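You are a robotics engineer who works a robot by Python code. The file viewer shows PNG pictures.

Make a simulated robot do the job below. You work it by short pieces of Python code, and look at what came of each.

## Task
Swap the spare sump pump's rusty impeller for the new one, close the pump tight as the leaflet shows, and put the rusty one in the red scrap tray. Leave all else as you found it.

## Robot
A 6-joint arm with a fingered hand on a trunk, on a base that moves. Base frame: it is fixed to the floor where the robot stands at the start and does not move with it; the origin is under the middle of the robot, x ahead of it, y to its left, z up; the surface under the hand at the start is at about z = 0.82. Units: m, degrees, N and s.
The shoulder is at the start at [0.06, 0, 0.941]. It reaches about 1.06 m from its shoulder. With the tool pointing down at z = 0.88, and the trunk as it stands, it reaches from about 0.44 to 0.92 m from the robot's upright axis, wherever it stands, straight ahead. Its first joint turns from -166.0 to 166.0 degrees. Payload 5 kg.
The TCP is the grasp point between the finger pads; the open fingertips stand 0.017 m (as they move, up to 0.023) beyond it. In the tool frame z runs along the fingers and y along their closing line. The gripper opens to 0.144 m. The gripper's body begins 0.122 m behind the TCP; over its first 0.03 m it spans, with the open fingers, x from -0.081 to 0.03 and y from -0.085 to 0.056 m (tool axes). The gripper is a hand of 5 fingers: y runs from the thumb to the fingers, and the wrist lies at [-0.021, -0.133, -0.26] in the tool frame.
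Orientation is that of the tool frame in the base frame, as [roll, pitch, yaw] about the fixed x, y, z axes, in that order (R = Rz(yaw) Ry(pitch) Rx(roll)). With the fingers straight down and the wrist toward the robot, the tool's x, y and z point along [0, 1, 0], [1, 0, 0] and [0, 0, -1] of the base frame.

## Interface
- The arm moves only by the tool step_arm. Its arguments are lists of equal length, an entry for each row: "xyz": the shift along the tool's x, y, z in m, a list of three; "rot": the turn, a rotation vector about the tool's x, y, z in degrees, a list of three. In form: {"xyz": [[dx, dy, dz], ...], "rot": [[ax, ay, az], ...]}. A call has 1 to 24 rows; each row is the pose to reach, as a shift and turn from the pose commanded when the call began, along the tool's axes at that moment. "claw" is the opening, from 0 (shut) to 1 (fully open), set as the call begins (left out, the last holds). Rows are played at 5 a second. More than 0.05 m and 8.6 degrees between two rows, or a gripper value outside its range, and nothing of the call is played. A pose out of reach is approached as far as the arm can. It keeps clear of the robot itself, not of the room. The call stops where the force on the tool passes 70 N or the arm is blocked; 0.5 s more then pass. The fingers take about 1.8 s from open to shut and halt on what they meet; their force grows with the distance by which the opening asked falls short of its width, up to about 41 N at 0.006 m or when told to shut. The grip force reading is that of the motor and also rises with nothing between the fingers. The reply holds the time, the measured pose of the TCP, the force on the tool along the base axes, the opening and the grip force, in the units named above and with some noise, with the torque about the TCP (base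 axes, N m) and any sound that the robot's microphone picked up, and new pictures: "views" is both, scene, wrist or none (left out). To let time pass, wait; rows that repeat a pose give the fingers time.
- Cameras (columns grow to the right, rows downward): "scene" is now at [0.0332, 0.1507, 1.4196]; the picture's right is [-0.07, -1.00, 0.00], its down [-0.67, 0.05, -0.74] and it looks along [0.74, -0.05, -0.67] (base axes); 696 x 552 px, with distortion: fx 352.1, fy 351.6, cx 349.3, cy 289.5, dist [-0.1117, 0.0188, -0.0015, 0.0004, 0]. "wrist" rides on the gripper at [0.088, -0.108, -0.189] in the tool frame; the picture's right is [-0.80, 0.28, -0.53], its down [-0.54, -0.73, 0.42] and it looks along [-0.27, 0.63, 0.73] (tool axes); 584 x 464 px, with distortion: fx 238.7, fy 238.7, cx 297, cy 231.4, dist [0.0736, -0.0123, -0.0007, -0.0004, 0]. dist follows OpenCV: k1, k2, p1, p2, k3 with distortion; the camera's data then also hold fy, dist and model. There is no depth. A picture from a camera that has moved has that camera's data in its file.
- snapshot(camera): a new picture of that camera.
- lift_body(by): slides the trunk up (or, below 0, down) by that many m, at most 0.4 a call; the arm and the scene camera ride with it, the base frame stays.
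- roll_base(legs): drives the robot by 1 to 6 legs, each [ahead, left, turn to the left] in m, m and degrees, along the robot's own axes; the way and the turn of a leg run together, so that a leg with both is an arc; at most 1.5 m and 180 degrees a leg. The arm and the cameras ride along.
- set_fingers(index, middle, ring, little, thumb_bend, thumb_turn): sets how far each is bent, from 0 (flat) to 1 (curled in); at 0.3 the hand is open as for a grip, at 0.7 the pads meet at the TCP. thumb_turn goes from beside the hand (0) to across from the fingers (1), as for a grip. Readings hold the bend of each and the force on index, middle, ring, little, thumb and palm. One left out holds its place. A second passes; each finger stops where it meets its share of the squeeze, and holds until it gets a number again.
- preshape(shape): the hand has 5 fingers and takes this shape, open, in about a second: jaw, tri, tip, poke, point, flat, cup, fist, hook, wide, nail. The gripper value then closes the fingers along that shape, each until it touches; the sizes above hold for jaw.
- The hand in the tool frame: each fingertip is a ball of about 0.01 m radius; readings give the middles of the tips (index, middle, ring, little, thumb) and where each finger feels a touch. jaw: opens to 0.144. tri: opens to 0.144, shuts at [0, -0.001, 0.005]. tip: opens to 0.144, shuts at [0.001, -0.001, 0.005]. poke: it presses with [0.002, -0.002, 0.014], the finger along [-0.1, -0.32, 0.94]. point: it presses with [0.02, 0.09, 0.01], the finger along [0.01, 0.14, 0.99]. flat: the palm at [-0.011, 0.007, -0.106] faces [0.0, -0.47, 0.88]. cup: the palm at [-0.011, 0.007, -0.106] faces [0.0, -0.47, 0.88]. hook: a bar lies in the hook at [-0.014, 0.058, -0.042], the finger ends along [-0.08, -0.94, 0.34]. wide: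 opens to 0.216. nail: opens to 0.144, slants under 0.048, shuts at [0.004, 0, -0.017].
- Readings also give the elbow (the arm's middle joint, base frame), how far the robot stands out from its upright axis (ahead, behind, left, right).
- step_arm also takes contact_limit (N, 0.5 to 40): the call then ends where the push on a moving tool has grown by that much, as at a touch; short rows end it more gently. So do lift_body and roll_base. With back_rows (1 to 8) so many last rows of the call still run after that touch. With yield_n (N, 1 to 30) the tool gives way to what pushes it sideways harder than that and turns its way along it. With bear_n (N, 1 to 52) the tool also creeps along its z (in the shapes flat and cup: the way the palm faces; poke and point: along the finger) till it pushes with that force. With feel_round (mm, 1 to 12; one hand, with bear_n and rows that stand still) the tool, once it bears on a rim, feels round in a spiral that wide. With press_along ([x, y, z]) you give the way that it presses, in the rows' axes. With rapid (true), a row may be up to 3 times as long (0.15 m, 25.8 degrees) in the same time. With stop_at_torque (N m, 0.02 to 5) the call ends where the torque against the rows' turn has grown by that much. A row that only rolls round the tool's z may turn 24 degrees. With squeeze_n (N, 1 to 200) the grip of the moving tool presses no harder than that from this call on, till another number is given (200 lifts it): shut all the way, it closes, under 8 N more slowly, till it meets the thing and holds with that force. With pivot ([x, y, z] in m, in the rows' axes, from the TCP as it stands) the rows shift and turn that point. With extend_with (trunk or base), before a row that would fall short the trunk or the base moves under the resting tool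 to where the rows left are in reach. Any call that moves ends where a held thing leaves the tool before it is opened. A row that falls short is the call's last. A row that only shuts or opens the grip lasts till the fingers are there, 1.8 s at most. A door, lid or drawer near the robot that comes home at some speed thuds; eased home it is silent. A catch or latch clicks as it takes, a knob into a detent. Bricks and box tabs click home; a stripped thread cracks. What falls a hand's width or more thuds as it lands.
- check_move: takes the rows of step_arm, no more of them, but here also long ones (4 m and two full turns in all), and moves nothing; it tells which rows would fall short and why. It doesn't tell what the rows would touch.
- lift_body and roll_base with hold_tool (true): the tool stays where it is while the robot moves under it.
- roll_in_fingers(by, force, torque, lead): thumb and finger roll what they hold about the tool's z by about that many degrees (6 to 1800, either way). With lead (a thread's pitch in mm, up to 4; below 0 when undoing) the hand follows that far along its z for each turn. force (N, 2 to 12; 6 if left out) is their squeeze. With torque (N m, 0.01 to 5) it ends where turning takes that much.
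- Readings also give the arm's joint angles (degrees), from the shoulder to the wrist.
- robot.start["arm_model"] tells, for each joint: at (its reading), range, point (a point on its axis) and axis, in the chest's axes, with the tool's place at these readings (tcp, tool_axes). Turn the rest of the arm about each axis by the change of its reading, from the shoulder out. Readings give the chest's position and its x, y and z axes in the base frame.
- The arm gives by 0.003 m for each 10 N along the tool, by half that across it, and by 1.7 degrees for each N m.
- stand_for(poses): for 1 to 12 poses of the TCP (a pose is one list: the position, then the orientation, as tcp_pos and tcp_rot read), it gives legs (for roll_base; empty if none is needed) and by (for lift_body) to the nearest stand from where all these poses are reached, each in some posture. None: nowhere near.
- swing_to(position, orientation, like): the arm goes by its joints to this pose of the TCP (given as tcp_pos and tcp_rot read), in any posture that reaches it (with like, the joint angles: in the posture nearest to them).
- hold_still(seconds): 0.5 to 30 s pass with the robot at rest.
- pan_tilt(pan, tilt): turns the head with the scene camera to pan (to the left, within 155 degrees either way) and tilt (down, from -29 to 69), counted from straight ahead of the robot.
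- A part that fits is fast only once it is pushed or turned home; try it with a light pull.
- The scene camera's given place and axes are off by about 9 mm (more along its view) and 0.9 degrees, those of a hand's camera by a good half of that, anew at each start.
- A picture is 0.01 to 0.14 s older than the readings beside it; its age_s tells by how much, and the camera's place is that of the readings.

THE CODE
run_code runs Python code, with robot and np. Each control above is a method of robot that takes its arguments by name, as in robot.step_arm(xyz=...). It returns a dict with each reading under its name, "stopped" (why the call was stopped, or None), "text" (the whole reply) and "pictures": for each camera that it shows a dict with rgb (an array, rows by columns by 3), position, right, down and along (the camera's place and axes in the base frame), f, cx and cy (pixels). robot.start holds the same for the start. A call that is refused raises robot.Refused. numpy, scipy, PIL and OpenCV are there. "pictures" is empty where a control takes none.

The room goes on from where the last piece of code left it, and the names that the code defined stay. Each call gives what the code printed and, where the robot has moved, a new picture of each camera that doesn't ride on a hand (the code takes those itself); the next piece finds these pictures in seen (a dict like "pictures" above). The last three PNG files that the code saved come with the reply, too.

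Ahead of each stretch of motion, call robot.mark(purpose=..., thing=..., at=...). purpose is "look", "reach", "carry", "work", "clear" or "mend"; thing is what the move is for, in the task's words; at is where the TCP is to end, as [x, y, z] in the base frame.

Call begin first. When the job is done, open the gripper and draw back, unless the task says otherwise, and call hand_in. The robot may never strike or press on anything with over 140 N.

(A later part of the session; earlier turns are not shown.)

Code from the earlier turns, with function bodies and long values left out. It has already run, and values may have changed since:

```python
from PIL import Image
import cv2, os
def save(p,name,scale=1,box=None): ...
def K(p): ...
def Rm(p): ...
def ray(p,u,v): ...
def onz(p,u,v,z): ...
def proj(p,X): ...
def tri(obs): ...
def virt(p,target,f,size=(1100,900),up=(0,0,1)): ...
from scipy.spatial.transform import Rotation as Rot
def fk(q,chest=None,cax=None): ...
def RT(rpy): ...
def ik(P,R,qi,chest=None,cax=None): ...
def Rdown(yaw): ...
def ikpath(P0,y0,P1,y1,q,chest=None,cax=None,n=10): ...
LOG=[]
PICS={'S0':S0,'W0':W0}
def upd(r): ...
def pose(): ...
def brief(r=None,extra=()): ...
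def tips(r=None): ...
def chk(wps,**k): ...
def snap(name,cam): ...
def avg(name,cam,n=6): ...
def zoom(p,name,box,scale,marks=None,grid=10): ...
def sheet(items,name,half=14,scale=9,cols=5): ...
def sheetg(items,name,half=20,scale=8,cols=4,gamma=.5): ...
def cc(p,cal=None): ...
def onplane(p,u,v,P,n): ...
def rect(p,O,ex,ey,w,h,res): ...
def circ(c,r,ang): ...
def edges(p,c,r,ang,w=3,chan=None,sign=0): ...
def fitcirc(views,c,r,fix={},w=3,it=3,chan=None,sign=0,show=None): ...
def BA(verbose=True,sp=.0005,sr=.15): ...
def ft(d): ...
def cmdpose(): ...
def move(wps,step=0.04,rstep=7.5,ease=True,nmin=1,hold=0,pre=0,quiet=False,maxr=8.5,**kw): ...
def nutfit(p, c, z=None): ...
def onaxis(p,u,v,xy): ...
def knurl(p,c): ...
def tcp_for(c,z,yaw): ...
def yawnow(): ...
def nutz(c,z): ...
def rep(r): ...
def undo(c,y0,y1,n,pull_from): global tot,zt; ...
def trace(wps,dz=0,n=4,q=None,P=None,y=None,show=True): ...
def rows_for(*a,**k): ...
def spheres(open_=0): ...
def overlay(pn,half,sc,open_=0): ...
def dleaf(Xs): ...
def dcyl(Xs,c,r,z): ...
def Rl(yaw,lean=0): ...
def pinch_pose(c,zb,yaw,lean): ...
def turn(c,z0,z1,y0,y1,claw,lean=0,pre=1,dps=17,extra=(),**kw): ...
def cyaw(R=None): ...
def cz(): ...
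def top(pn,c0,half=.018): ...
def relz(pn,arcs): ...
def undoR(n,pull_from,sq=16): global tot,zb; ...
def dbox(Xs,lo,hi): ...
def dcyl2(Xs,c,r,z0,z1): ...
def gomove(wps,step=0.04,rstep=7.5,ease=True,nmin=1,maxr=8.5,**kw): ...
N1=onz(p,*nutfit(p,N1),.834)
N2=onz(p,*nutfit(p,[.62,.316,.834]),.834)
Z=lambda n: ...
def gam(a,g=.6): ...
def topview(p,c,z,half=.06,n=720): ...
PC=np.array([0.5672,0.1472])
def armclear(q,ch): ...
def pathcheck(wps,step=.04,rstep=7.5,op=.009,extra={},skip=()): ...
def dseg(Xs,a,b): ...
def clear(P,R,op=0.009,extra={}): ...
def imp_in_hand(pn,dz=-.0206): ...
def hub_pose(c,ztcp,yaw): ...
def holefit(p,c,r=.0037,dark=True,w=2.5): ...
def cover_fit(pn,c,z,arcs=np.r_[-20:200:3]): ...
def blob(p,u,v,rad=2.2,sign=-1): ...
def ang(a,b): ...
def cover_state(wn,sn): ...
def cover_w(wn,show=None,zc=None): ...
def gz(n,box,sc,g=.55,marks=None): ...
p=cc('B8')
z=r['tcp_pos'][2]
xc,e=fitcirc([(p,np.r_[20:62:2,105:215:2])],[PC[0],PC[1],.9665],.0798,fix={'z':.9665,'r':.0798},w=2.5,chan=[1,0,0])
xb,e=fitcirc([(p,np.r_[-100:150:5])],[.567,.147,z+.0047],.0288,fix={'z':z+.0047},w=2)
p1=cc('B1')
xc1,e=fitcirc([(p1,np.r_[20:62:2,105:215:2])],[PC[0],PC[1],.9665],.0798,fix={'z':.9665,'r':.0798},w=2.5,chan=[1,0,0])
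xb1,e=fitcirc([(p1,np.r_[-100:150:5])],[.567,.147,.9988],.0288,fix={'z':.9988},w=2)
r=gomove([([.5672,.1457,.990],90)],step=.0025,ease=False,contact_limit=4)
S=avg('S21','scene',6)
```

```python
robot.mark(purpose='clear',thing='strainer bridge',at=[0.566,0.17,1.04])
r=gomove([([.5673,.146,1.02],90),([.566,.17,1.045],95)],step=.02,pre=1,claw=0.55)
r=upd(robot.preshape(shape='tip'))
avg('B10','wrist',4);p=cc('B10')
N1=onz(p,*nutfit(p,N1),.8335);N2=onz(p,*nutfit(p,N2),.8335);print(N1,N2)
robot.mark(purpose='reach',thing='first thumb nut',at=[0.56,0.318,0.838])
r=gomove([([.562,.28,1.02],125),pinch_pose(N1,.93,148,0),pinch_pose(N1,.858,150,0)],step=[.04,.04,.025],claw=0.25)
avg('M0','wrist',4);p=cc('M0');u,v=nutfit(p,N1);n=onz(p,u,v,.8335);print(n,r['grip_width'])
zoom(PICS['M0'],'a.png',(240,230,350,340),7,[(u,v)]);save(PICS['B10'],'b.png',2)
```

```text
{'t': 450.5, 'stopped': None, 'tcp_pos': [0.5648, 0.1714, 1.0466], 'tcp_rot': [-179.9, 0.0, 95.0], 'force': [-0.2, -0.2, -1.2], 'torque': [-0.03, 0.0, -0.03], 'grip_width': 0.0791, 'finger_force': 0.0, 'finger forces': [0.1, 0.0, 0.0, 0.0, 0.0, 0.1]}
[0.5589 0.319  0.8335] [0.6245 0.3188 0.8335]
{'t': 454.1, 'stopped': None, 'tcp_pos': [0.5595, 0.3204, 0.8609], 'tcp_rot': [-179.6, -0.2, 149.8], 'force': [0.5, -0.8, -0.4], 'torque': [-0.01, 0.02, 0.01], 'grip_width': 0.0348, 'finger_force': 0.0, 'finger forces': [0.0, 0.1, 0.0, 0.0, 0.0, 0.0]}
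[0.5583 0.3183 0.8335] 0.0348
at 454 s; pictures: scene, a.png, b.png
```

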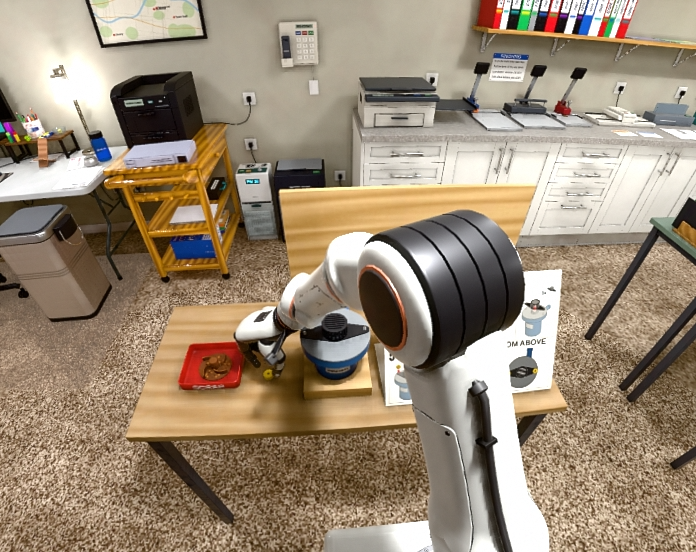

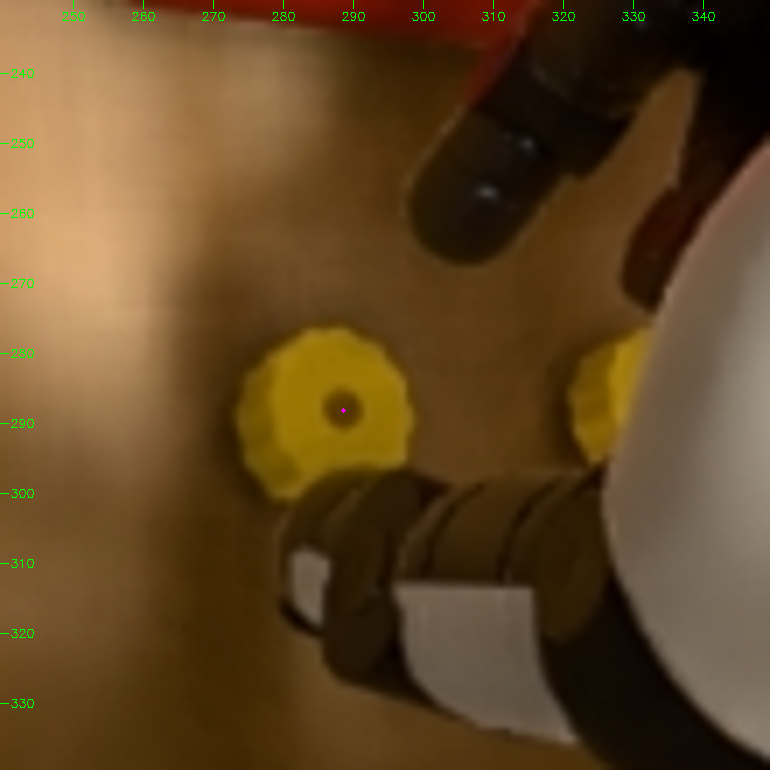

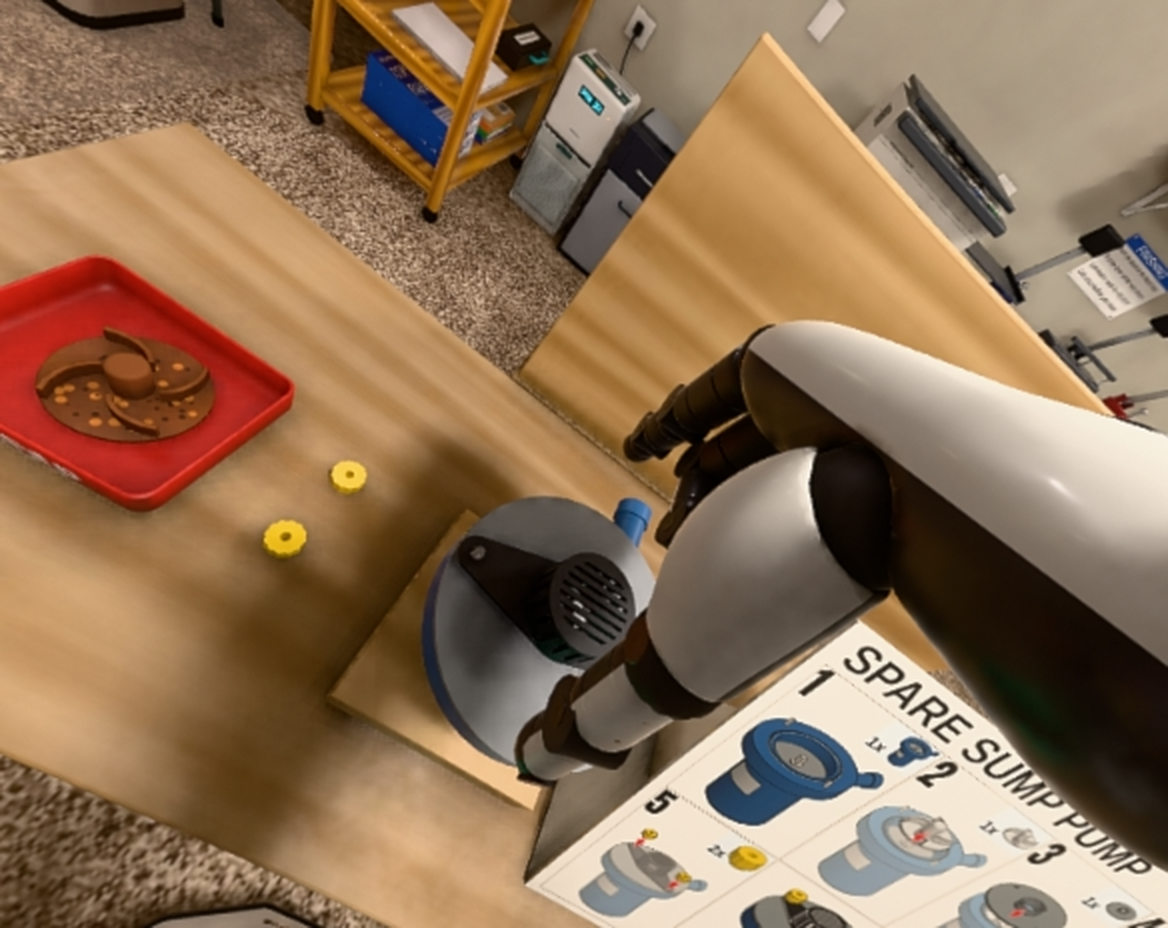

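```python
N1=np.array([.5586,.3185,.8335])
r=gomove([pinch_pose(N1,.840,150,0),pinch_pose(N1,.828,150,0)],step=[.008,.003],ease=False,contact_limit=2.5);print(r.get('touch'))
r=upd(robot.step_arm(**Z(6),bear_n=1.5,claw=0.0,squeeze_n=20));brief(r,('touch','fingertips'))
avg('M1','wrist',4);p=cc('M1');u,v=nutfit(p,N1);print(u,v)
ZN1=r['tcp_pos'][2]
zoom(PICS['M1'],'a.png',(260,240,340,330),8,[(u,v)])
ok=r['finger_force']>12 and r['grip_width']>.014
if ok:
    robot.mark(purpose='carry',thing='first thumb nut onto the left stud',at=[0.5672,0.2166,0.993])
    r=gomove([([.559,.320,.855],150),([.560,.318,.96],150),([.564,.27,1.022],150),([.5672,.2166,1.02],150)],step=[.01,.04,.035,.025]);print(r.get('touch'))
    avg('M2','wrist',5);S=avg('S22','scene',8)
    Image.fromarray(np.hstack([gz('M2',(255,245,335,325),9),zoom(S,None,(284,305,324,345),18)])).save('b.png')
```

```text
{'t': 456.0, 'stopped': "stopped in row 6: the force on the tool changed by as much as was asked; the commanded pose now lies on the row's line, as far along as the tool got", 'tcp_pos': [0.5594, 0.3202, 0.8388], 'tcp_rot': [-179.7, 0.0, 149.8], 'force': [-0.5, 0.0, 1.9], 'torque': [0.07, -0.01, -0.02], 'grip_width': 0.036, 'finger_force': 0.1, 'finger forces': [0.8, 0.0, 0.1, 0.1, 0.2, 0.0]}
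[[0.0039, 0.0309, 0.0182], None, None, None, None]
{'t': 458.2, 'stopped': None, 'tcp_pos': [0.5583, 0.32, 0.8383], 'tcp_rot': [-179.7, 0.0, 149.7], 'force': [0.3, 0.9, 1.4], 'torque': [0.0, -0.04, -0.01], 'grip_width': 0.0188, 'finger_force': 20.2, 'finger forces': [19.3, 0.0, 0.1, 0.0, 18.3, 0.0], 'touch': [[0.0002, 0.0148, 0.0071], None, None, None, [0.0014, -0.0108, 0.0044]], 'fingertips': [[0.0007, 0.0207, 0.0061], [-0.0119, -0.0041, -0.0832], [-0.0354, -0.0073, -0.0925], [-0.0526, -0.0072, -0.1], [0.0001, -0.019, 0.0037]]}
302.0867299413408 278.2397975881775
{'t': 460.6, 'stopped': None, 'tcp_pos': [0.5671, 0.2147, 1.0216], 'tcp_rot': [179.9, -0.2, 150.1], 'force': [-1.0, -0.2, 0.2], 'torque': [0.05, 0.07, 0.02], 'grip_width': 0.0188, 'finger_force': 20.1, 'finger forces': [17.9, 0.0, 0.1, 0.1, 17.9, 0.1]}
[[0.0002, 0.014, 0.0048], None, None, None, [0.0018, -0.0096, 0.0039]]
at 461 s; pictures: scene, a.png, b.png
```

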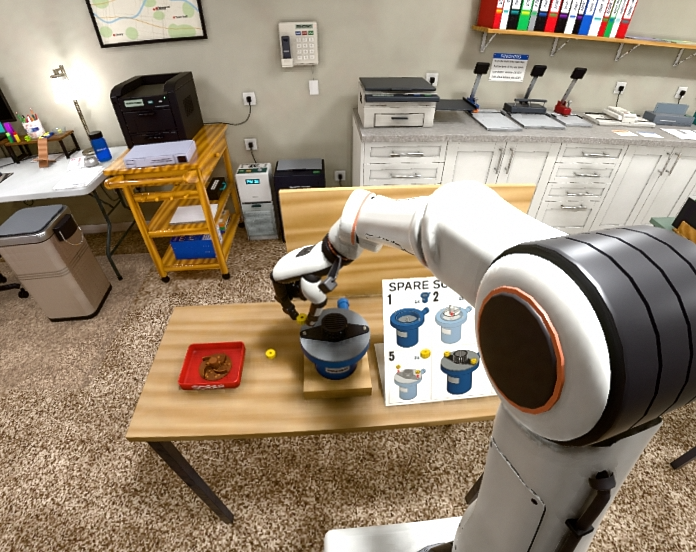

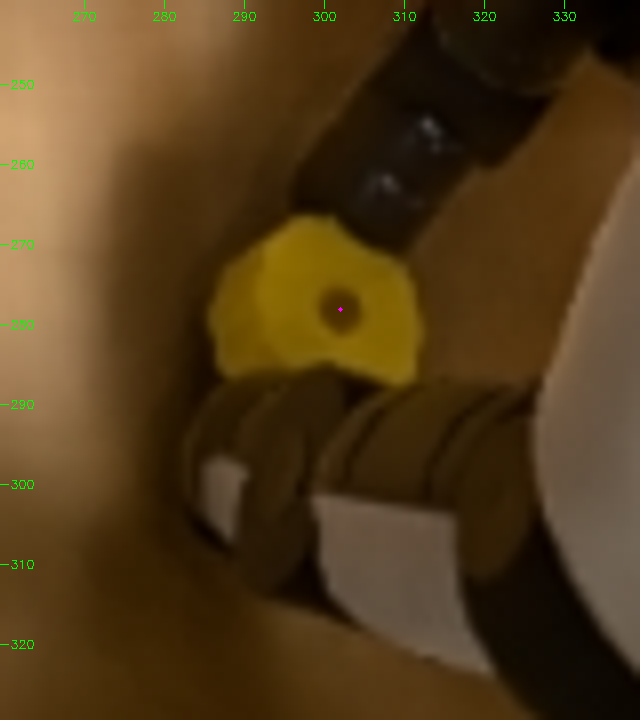

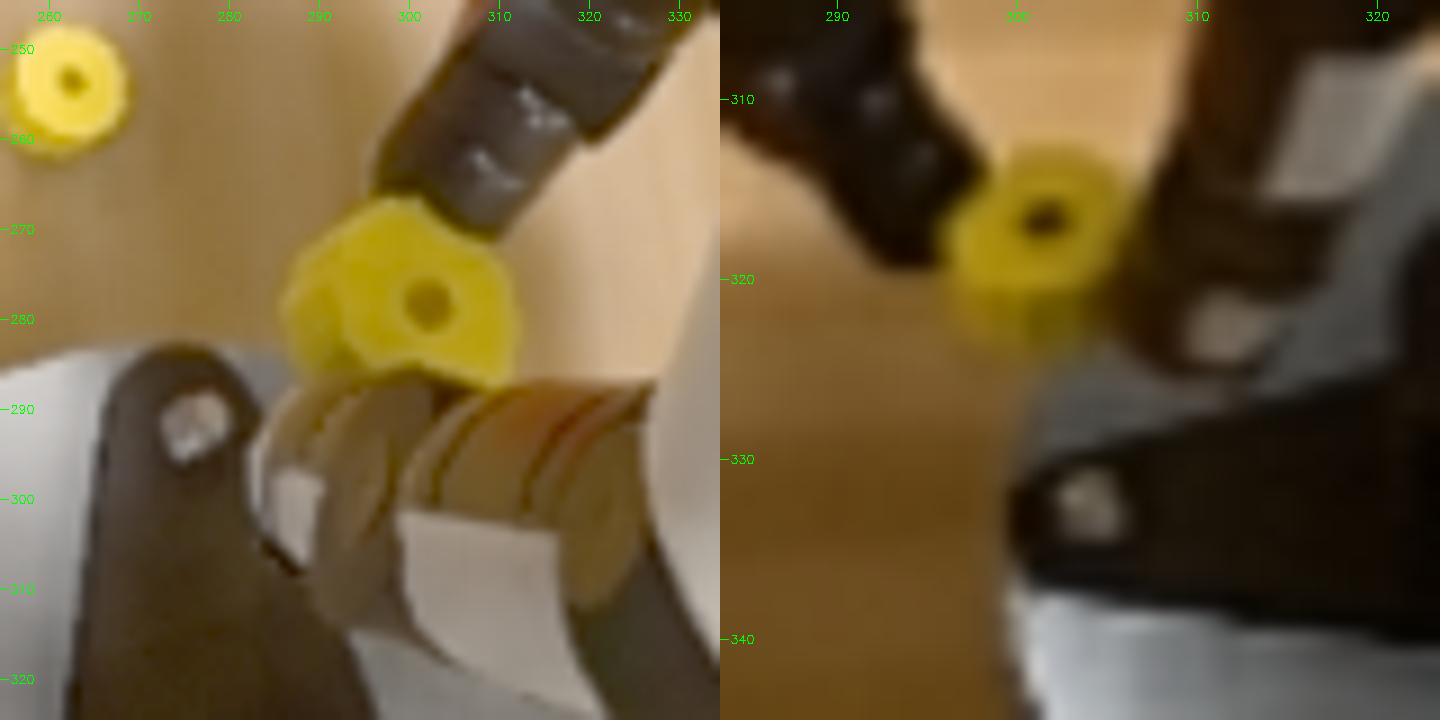

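```python
def nut_vs_stud(wn,sn,hw,hs,sw,ss):
    w=cc(wn);s=cc(sn);hw=nutfit(w,onz(w,*hw,w['state']['tcp_pos'][2]-.003));hs=blob(s,*hs,1.6);sw=blob(w,*sw,4.5,1);ss=blob(s,*ss,2.3,1)
    n,e1=tri([(w,*hw),(s,*hs)]);t,e2=tri([(w,*sw),(s,*ss)]);print(np.round([hw,hs,sw,ss],2).tolist());print('nut',n,e1,'stud',t,e2,'stud-nut',t-n,'tcp',w['state']['tcp_pos'])
    return n,t
n,t=nut_vs_stud('M2','S22',(302,278),(301.6,316.7),(276.2,291.8),(304,332.5));print(cmdpose()[0])
```

```text
[[302.09, 278.44], [301.68, 316.83], [276.32, 291.78], [304.05, 332.6]]
nut [0.5709 0.2166 1.0164] [array([-0.1,  0.2]), array([-0.1, -0.1])] stud [0.5674 0.2156 0.9681] [array([-0.,  0.]), array([-0., -0.])] stud-nut [-0.0035 -0.0011 -0.0483] tcp [0.5671, 0.2147, 1.0216]
[0.5673 0.2165 1.0198]
at 461 s; pictures: scene
```

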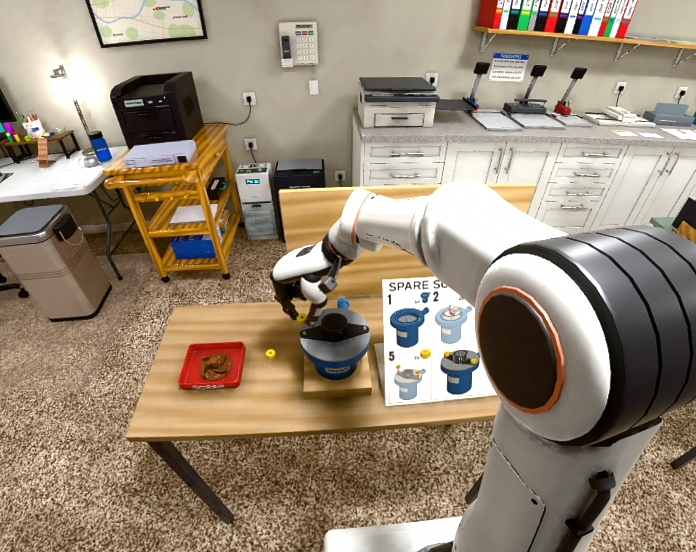

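```python
w=cc('M2');s=cc('S22');zn=1.0216-.004
print('wrist',onz(w,302.09,278.44,zn),onz(w,276.32,291.78,.973));print('scene',onz(s,301.68,316.83,zn),onz(s,304.05,332.6,.973))
xc,e=fitcirc([(w,np.r_[100:235:2])],[PC[0],PC[1],.9675],.0798,fix={'z':.9675,'r':.0798},w=3);print('cover by wrist',xc,e)
for n in ('S1','S22'):
    xc,e=fitcirc([(cc(n),np.r_[-50:-15:3,105:255:3])],[PC[0],PC[1],.9675],.0798,fix={'z':.9675,'r':.0798},w=2.5,chan=[1,0,0]);print('cover by',n,xc,e)
Image.fromarray(np.hstack([gam(rect(cc(n),np.array([.68,.26,.853]),np.array([0,-1,0]),np.array([-1,0,0]),.24,.24,.00035),.8) for n in ('S1','S22')])).save('a.png')
Image.fromarray(np.hstack([topview(cc(n),PC,.970,half=.09,n=700) for n in ('S1','S22')])).save('b.png')
```

```text
wrist [0.5702 0.2164 1.0176] [0.5646 0.2145 0.973 ]
scene [0.5695 0.2163 1.0176] [0.5631 0.215  0.973 ]
cover by wrist [0.566  0.1465 0.9675 0.0798] 0.08675847987238358
cover by S1 [0.5653 0.1471 0.9675 0.0798] 0.1337227748310697
cover by S22 [0.5635 0.1465 0.9675 0.0798] 0.10354348979890493
at 461 s; pictures: a.png, b.png
```

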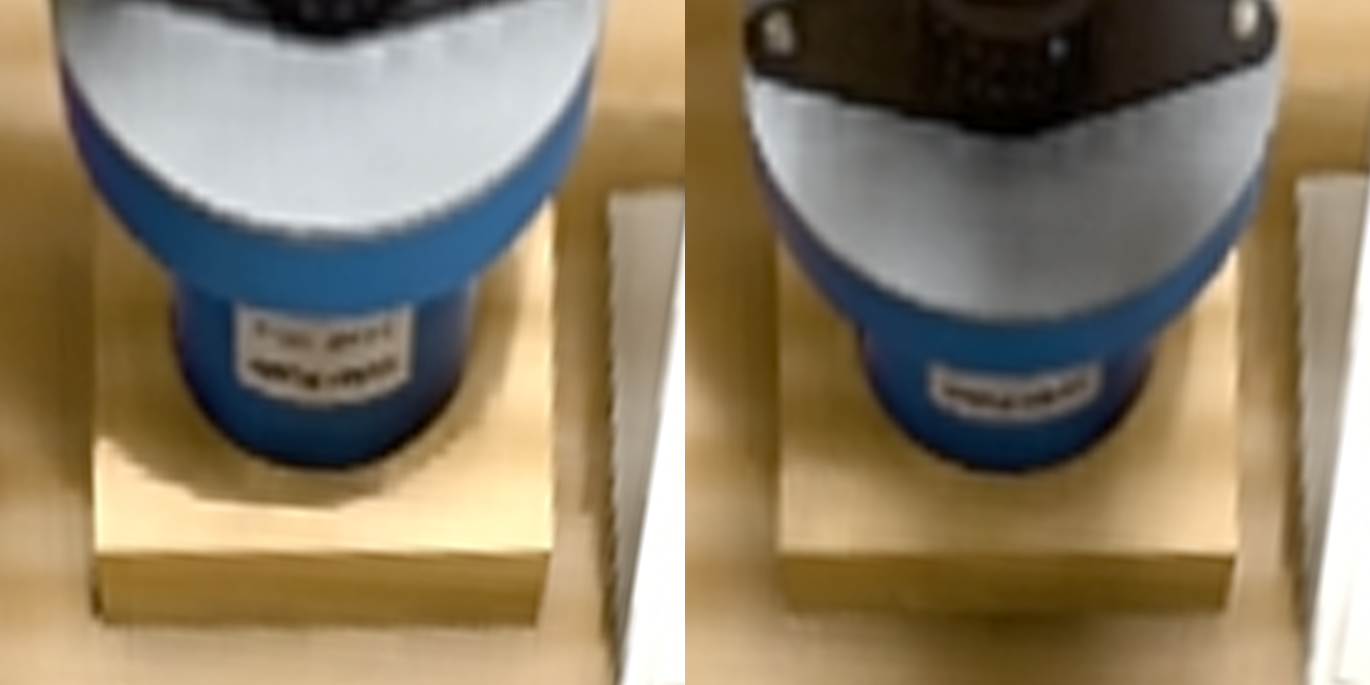

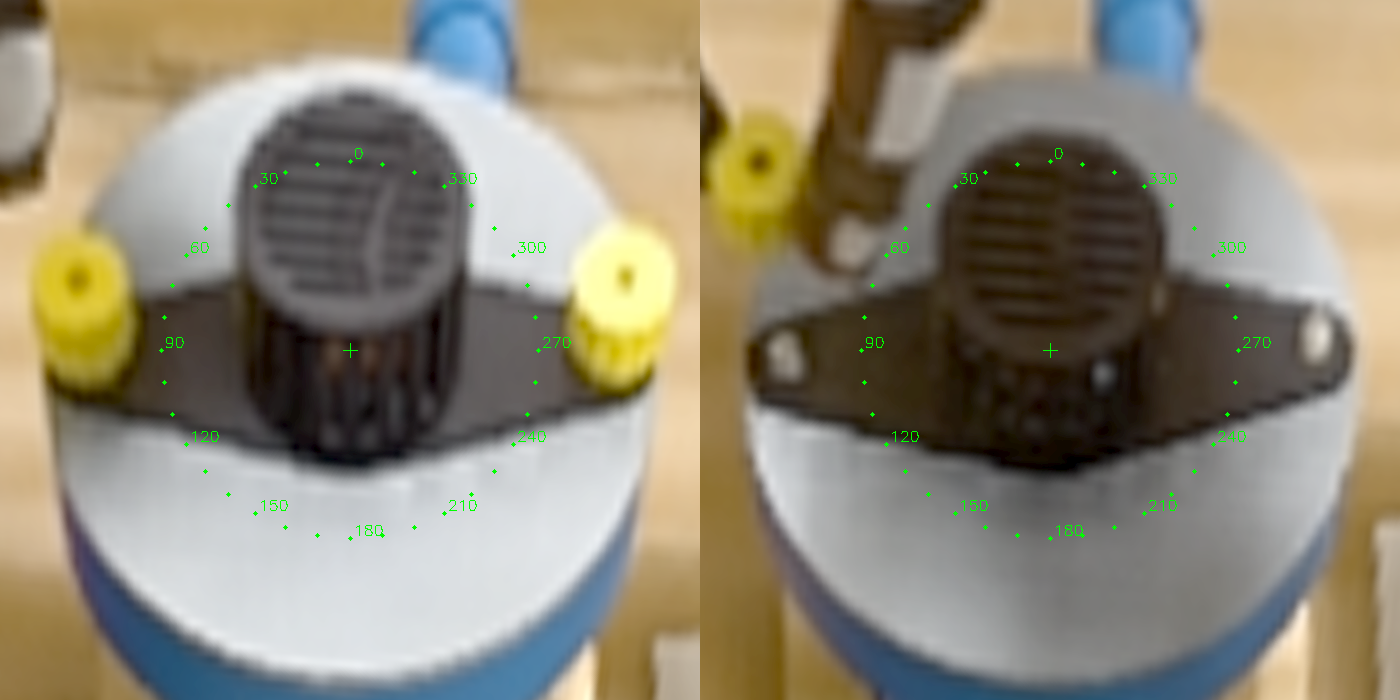

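```python
r=gomove([([.5622,.2137,1.008],150),([.5622,.2137,.9975],150)],step=.005)
avg('M3','wrist',5);S=avg('S23','scene',8);w=cc('M3');s=cc('S23');zn=r['tcp_pos'][2]-.004
n=onz(w,*nutfit(w,onz(w,302,278.4,zn)),zn);print('nut by wrist',n)
xc,e=fitcirc([(w,np.r_[105:235:2])],[PC[0],PC[1],.9675],.0798,fix={'z':.9675,'r':.0798},w=3);print('cover by wrist',xc,e)
SL=np.array([.5646-.566,.2145-.1465]);st=xc[:2]+SL;print('stud',st,'stud-nut',st-n[:2])
q=proj(s,n)[0];ns=onz(s,*blob(s,*q,1.6),zn);xs,e=fitcirc([(s,np.r_[-50:-15:3,115:255:3])],[PC[0],PC[1],.9675],.0798,fix={'z':.9675,'r':.0798},w=2.5,chan=[1,0,0]);print('scene stud-nut',xs[:2]+[.5631-.5635,.215-.1465]-ns[:2])
Image.fromarray(np.hstack([gz('M3',(255,245,335,325),9,marks=proj(w,[[st[0],st[1],.9755]])),zoom(S,None,(284,305,324,345),18)])).save('a.png');os.remove('b.png')
```

```text
{'t': 462.2, 'stopped': None, 'tcp_pos': [0.5629, 0.2128, 0.9973], 'tcp_rot': [-179.9, -0.2, 150.1], 'force': [0.8, -0.1, 0.5], 'torque': [-0.01, 0.01, -0.03], 'grip_width': 0.0188, 'finger_force': 20.2, 'finger forces': [17.9, 0.0, 0.0, 0.1, 17.9, 0.1]}
nut by wrist [0.565  0.2141 0.9933]
cover by wrist [0.5662 0.1455 0.9675 0.0798] 0.08744953228446267
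stud [0.5648 0.2135] stud-nut [-0.0001 -0.0005]
scene stud-nut [-0.0016 -0.0007]
at 462 s; pictures: scene, a.png
```

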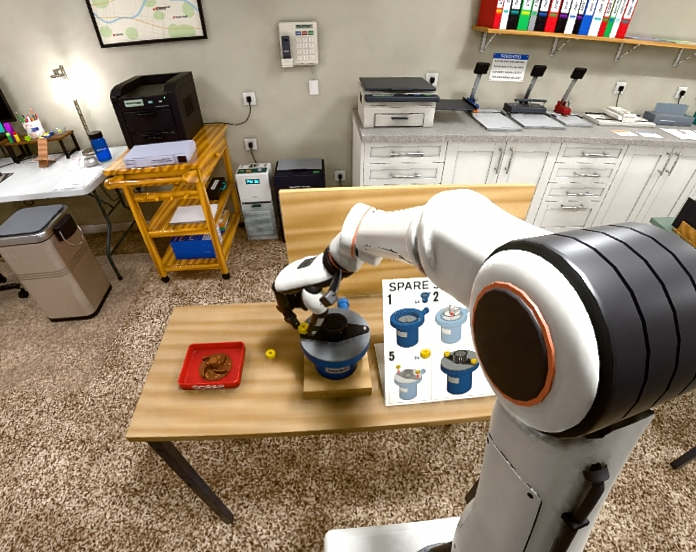

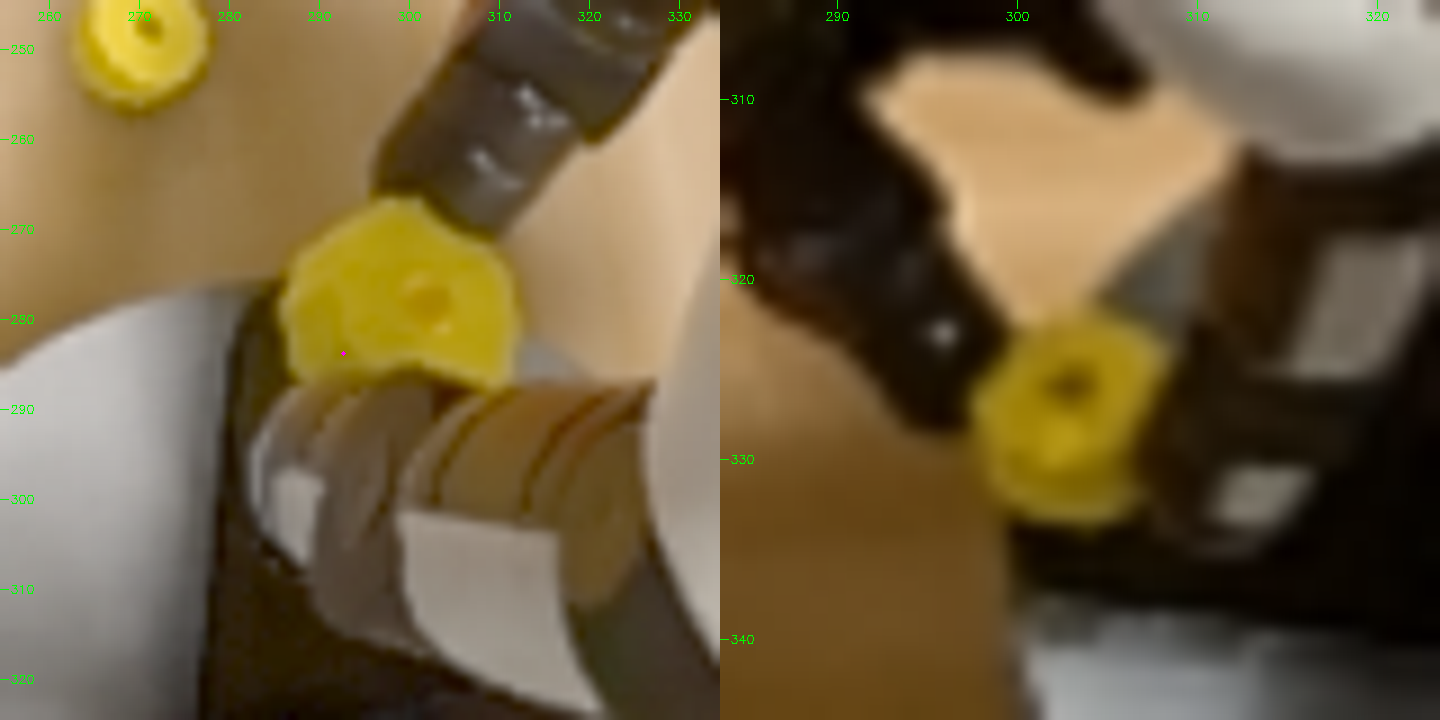

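```python
robot.mark(purpose='work',thing='first thumb nut: start it on the left stud',at=[0.562,0.213,0.992])
r=gomove([([.5618,.2132,.988],150)],step=.0015,ease=False,contact_limit=3);print(r.get('touch'),cmdpose()[0])
r=upd(robot.step_arm(**Z(4),bear_n=4));brief(r,('mean force',))
avg('M4','wrist',4);w=cc('M4');zn=r['tcp_pos'][2]-.004
n=onz(w,302.1,278.4,zn);xc,e=fitcirc([(w,np.r_[105:235:2])],[PC[0],PC[1],.9675],.0798,fix={'z':.9675,'r':.0798},w=3);print('stud-nut',xc[:2]+SL-n[:2])
Image.fromarray(np.hstack([gz(k,(265,250,335,320),10) for k in ('M3','M4')])).save('a.png')
```

```text
{'t': 463.9, 'stopped': "stopped in row 6: the force on the tool changed by as much as was asked; the commanded pose now lies on the row's line, as far along as the tool got", 'tcp_pos': [0.5628, 0.2127, 0.9929], 'tcp_rot': [-179.9, -0.3, 150.1], 'force': [1.6, 2.1, -1.1], 'torque': [0.01, -0.03, -0.01], 'grip_width': 0.019, 'finger_force': 20.1, 'finger forces': [18.8, 0.0, 0.1, 0.0, 17.6, 0.0]}
[[-0.0001, 0.0142, 0.0062], None, None, None, [-0.0003, -0.01, 0.0037]] [0.5623 0.2137 0.9919]
{'t': 464.8, 'stopped': None, 'tcp_pos': [0.5624, 0.214, 0.9924], 'tcp_rot': [180.0, -0.2, 150.1], 'force': [0.6, 0.2, 4.8], 'torque': [0.1, -0.06, 0.01], 'grip_width': 0.019, 'finger_force': 19.7, 'finger forces': [19.0, 0.1, 0.1, 0.0, 18.5, 0.1], 'mean force': [1.46, 0.35, 2.91]}
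stud-nut [ 0.0006 -0.    ]
at 465 s; pictures: scene, a.png
```

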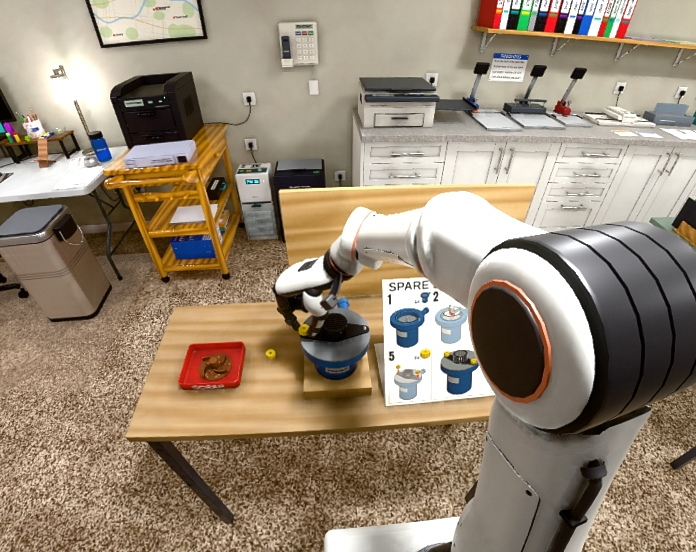

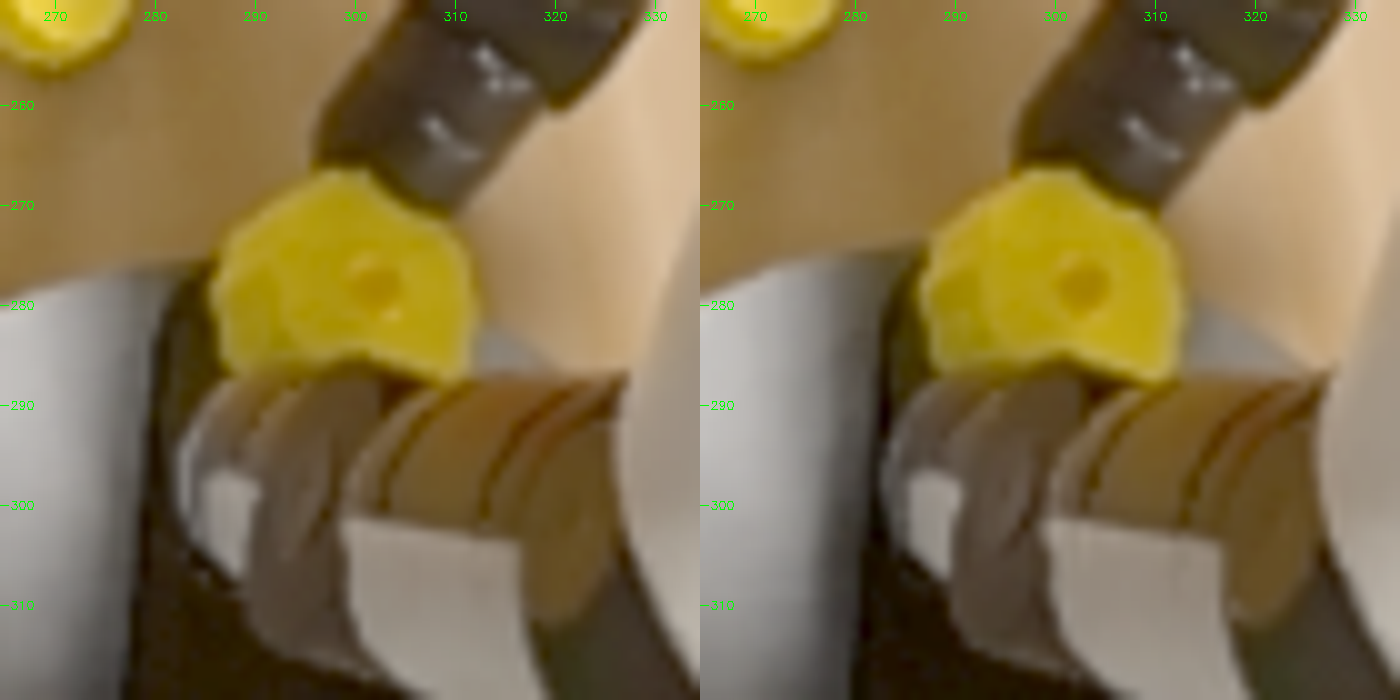

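```python
def spin(deg,piv,dps=8,**kw):
    # turn about the vertical through the tool point piv; deg<0 is clockwise from above
    P0,R0=cmdpose();c=P0+R0@piv;n=int(np.ceil(abs(deg)/dps))+1;w=np.ones(n);w[0]=w[-1]=.5;xyz=[];rot=[]
    for a in np.cumsum(w)/w.sum():
        Q=Rot.from_euler('z',deg*a,degrees=True).as_matrix();P=c+Q@(P0-c);xyz.append(((P-P0)@R0).tolist());rot.append(np.degrees(Rot.from_matrix(R0.T@Q@R0).as_rotvec()).tolist())
    kw.setdefault('views','none');return upd(robot.step_arm(xyz=xyz,rot=rot,**kw))
r=spin(-105,np.array([0,.002,.0045]),bear_n=4);print(r['text'])
avg('M5','wrist',3)
P,R=cmdpose();r=gomove([(P+[0,0,.0042],R)],step=.002,hold=2);print(r.get('mean force'))
avg('M6','wrist',3)
Image.fromarray(np.hstack([gz(k,(255,240,335,320),9) for k in ('M5','M6')])).save('a.png')
```

```text
t: 468.2
tcp_pos: [0.5614, 0.2163, 0.9908]
tcp_rot: [179.9, -0.2, 45.1]
force: [-0.4, -1.3, 6.0]
torque: [0.01, -0.05, 0.01]
grip_width: 0.0204
finger_force: 19.7
shape: tip
bend: [0.64, 1.0, 1.0, 1.0, 0.66, 1.0]
finger forces: [20.5, 0.0, 0.1, 0.0, 19.3, 0.0]
fingertips: [[0.0013, 0.0208, 0.0056], [-0.0117, -0.0029, -0.0832], [-0.0364, -0.0062, -0.0925], [-0.0534, -0.0067, -0.1004], [0.001, -0.0181, 0.0039]]
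touch: [[0.0001, 0.0143, 0.0052], -, -, -, [0.0007, -0.0097, 0.0037]]
joint angles: [-36.9, 12.8, 0.0, 107.9, -62.7, 71.9, 84.0]
elbow: [0.1529, 0.0696, 1.4283]
joints allow a turn about the tool's z of: [150.0, -50.0]
trunk travel left (down, up): [-0.5, 0.09]
robot x, y, heading: [0.0013, -0.0003, 0.0]
stands out: [0.622, 0.319, 0.384, 0.319]
chest position: [0.0009, 0.0009, 1.0906]
chest axes: [[1.0, -0.0001, -0.0006], [0.0001, 1.0, -0.001], [0.0006, 0.001, 1.0]]
head pan, tilt: [-4.1, 42.1]
{'t': 469.5, 'stopped': None, 'tcp_pos': [0.5624, 0.2161, 0.9912], 'tcp_rot': [-180.0, 0.0, 44.9], 'force': [0.8, -2.9, -2.4], 'torque': [0.01, -0.06, 0.01], 'grip_width': 0.0205, 'finger_force': 20.1, 'finger forces': [20.3, 0.0, 0.0, 0.0, 17.4, 0.0]}
[1.9, -2.5, -1.56]
at 470 s; pictures: scene, a.png
```

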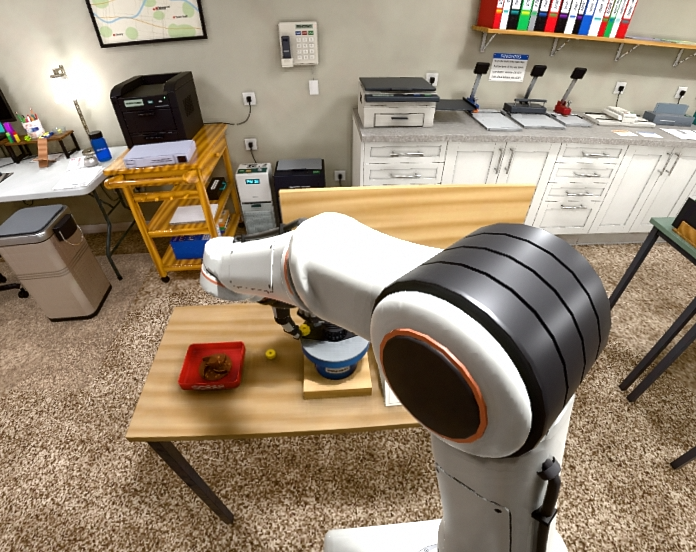

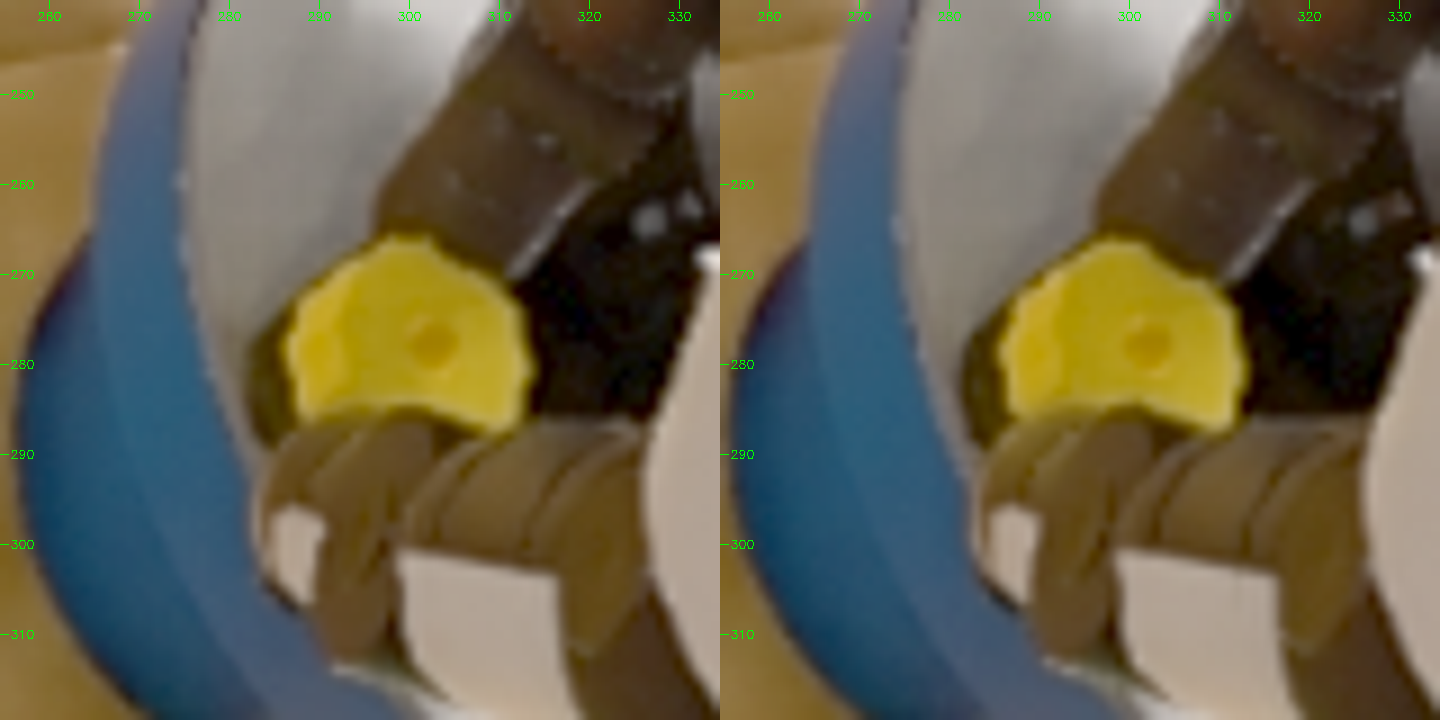

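```python
P,R=cmdpose();print(P);r=gomove([(P+[.0003,-.0005,.0022],R)],step=.002,hold=2);print(r.get('mean force'))
avg('M7','wrist',3)
Image.fromarray(np.hstack([gz(k,(255,240,335,320),9) for k in ('M6','M7')])).save('a.png')
```

```text
[0.5615 0.2164 0.9931]
{'t': 470.6, 'stopped': None, 'tcp_pos': [0.5624, 0.2159, 0.9917], 'tcp_rot': [180.0, 0.0, 45.0], 'force': [1.0, -2.2, -5.5], 'torque': [-0.02, -0.01, 0.0], 'grip_width': 0.0205, 'finger_force': 20.0, 'finger forces': [19.6, 0.0, 0.1, 0.0, 17.6, 0.1]}
[1.48, -1.82, -5.25]
at 471 s; pictures: scene, a.png
```

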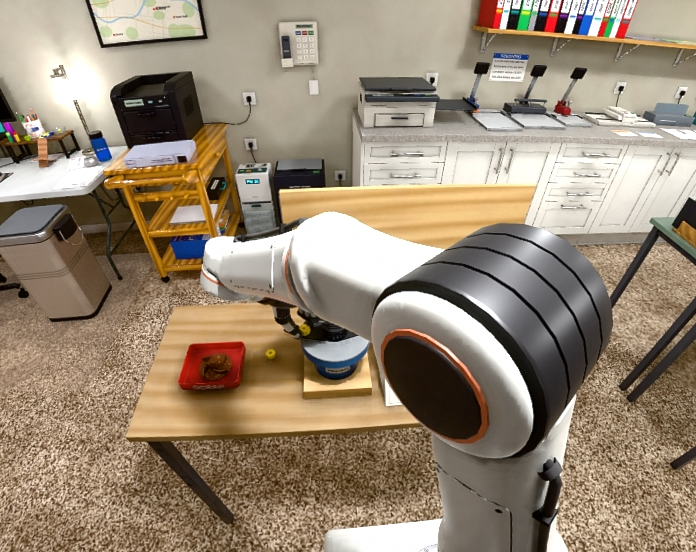

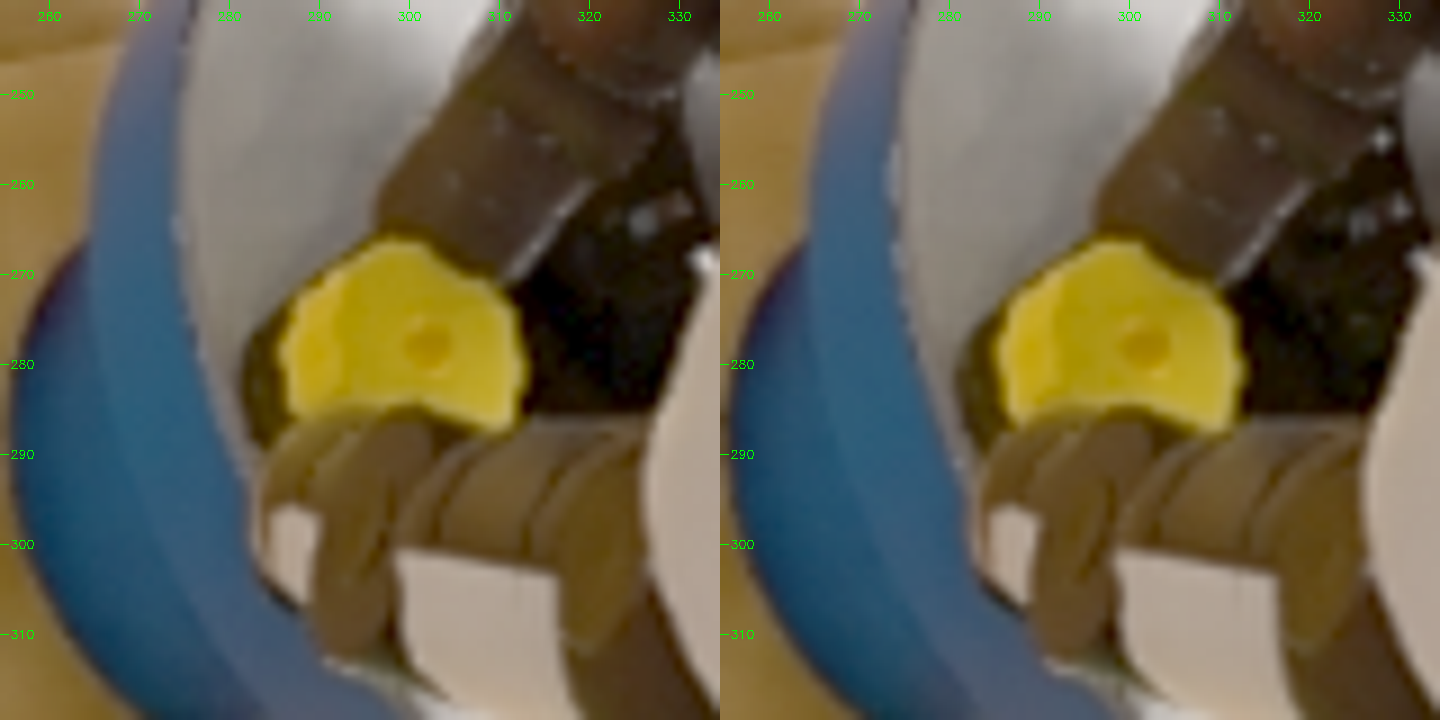

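```python
for r in LOG[-14:]:
    print(r['t'],r['stopped'],r['tcp_pos'],r['tcp_rot'],'F',r['force'],'T',r['torque'],'w',r['grip_width'],r['finger forces'][0],r['finger forces'][4])
print(cmdpose()[0],cyaw(),cz())
p=avg('s0','wrist',3)
Image.fromarray(p['rgb']).save('a.png')
```

```text
445.4 None [0.5672, 0.146, 1.0069] [-180.0, 0.0, 89.9] F [-0.1, 0.6, -0.4] T [0.02, 0.0, 0.03] w 0.0498 6.9 14.8
447.8 stopped in row 8: the force on the tool changed by as much as was asked; the commanded pose now lies on the row's line, as far along as the tool got [0.5672, 0.1453, 0.9922] [-180.0, 0.1, 90.0] F [-0.3, -0.3, 0.6] T [0.01, 0.0, 0.05] w 0.0497 7.0 15.3
450.5 None [0.5648, 0.1714, 1.0466] [-179.9, 0.0, 95.0] F [-0.2, -0.2, -1.2] T [-0.03, 0.0, -0.03] w 0.0791 0.1 0.0
451.4 None [0.5648, 0.1714, 1.0465] [-179.9, -0.1, 94.9] F [0.1, -0.3, 0.2] T [0.02, 0.01, 0.02] w 0.1383 0.1 0.0
454.1 None [0.5595, 0.3204, 0.8609] [-179.6, -0.2, 149.8] F [0.5, -0.8, -0.4] T [-0.01, 0.02, 0.01] w 0.0348 0.0 0.0
456.0 stopped in row 6: the force on the tool changed by as much as was asked; the commanded pose now lies on the row's line, as far along as the tool got [0.5594, 0.3202, 0.8388] [-179.7, 0.0, 149.8] F [-0.5, 0.0, 1.9] T [0.07, -0.01, -0.02] w 0.036 0.8 0.2
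458.2 None [0.5583, 0.32, 0.8383] [-179.7, 0.0, 149.7] F [0.3, 0.9, 1.4] T [0.0, -0.04, -0.01] w 0.0188 19.3 18.3
460.6 None [0.5671, 0.2147, 1.0216] [179.9, -0.2, 150.1] F [-1.0, -0.2, 0.2] T [0.05, 0.07, 0.02] w 0.0188 17.9 17.9
462.2 None [0.5629, 0.2128, 0.9973] [-179.9, -0.2, 150.1] F [0.8, -0.1, 0.5] T [-0.01, 0.01, -0.03] w 0.0188 17.9 17.9
463.9 stopped in row 6: the force on the tool changed by as much as was asked; the commanded pose now lies on the row's line, as far along as the tool got [0.5628, 0.2127, 0.9929] [-179.9, -0.3, 150.1] F [1.6, 2.1, -1.1] T [0.01, -0.03, -0.01] w 0.019 18.8 17.6
464.8 None [0.5624, 0.214, 0.9924] [180.0, -0.2, 150.1] F [0.6, 0.2, 4.8] T [0.1, -0.06, 0.01] w 0.019 19.0 18.5
468.2 None [0.5614, 0.2163, 0.9908] [179.9, -0.2, 45.1] F [-0.4, -1.3, 6.0] T [0.01, -0.05, 0.01] w 0.0204 20.5 19.3
469.5 None [0.5624, 0.2161, 0.9912] [-180.0, 0.0, 44.9] F [0.8, -2.9, -2.4] T [0.01, -0.06, 0.01] w 0.0205 20.3 17.4
470.6 None [0.5624, 0.2159, 0.9917] [180.0, 0.0, 45.0] F [1.0, -2.2, -5.5] T [-0.02, -0.01, 0.0] w 0.0205 19.6 17.6
[0.5617 0.2156 0.9951] 45.0 0.9905800000000001
at 471 s; pictures: scene, a.png
```

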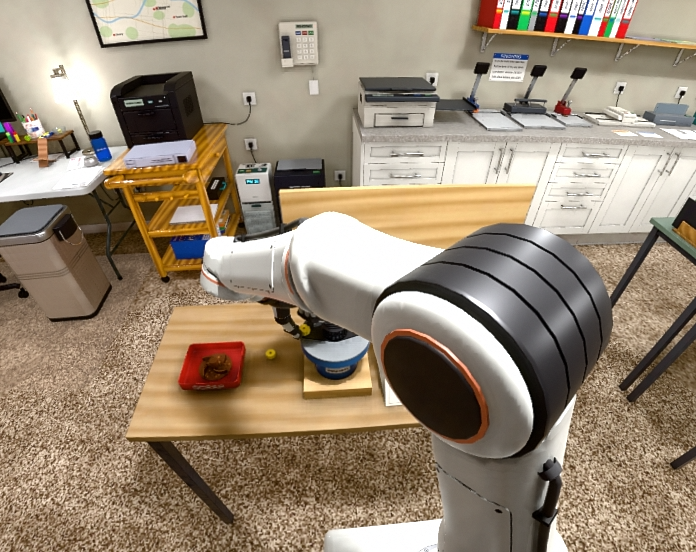

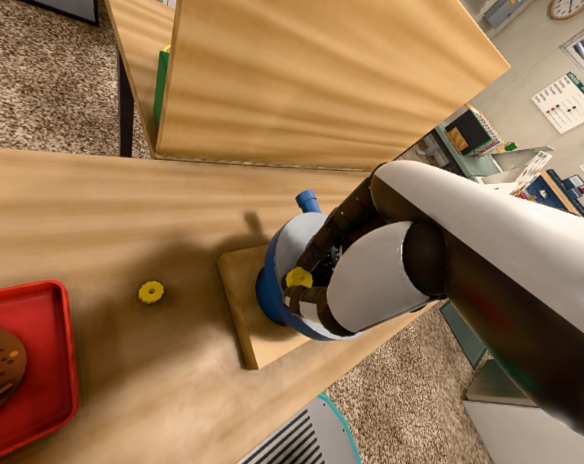

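```python
print(list(PICS.keys()))
p=robot.start['pictures']['scene']
Image.fromarray(p['rgb']).save('a.png')
import os,glob
print(sorted(glob.glob('*.png'),key=os.path.getmtime))
```

```text
['S0', 'W0', 'W1', 'S1', 'W2', 'S2', 'W3', 'W4', 'S3', 'W5', 'tmp', 'S4', 'S5', 'W6', 'W7', 'W8', 'S6', 'W9', 'W10', 'W11', 'K0', 'K1', 'K2', 'K3', 'K5', 'W12', 'W13', 'W14', 'B0', 'B1', 'B2', 'S7', 'B3', 'B4', 'C0', 'S8', 'C1', 'C2', 'C3', 'S9', 'C4', 'S10', 'C5', 'I0', 'S11', 'I1', 'I2', 'I3', 'S12', 'I4', 'S13', 'I5', 'P0', 'S14', 'N0', 'N1', 'N2', 'N3', 'N4', 'S15', 'N5', 'N6', 'N7', 'N8', 'C6', 'C7', 'C8', 'S16', 'C9', 'S17', 'C10', 'C11', 'S18', 'C12', 'S19', 'B5', 'B6', 'B7', 'S20', 'B8', 'B9', 'S21', 'B10', 'M0', 'M1', 'M2', 'S22', 'M3', 'S23', 'M4', 'M5', 'M6', 'M7', 's0']
['a.png']
at 471 s; pictures: a.png
```

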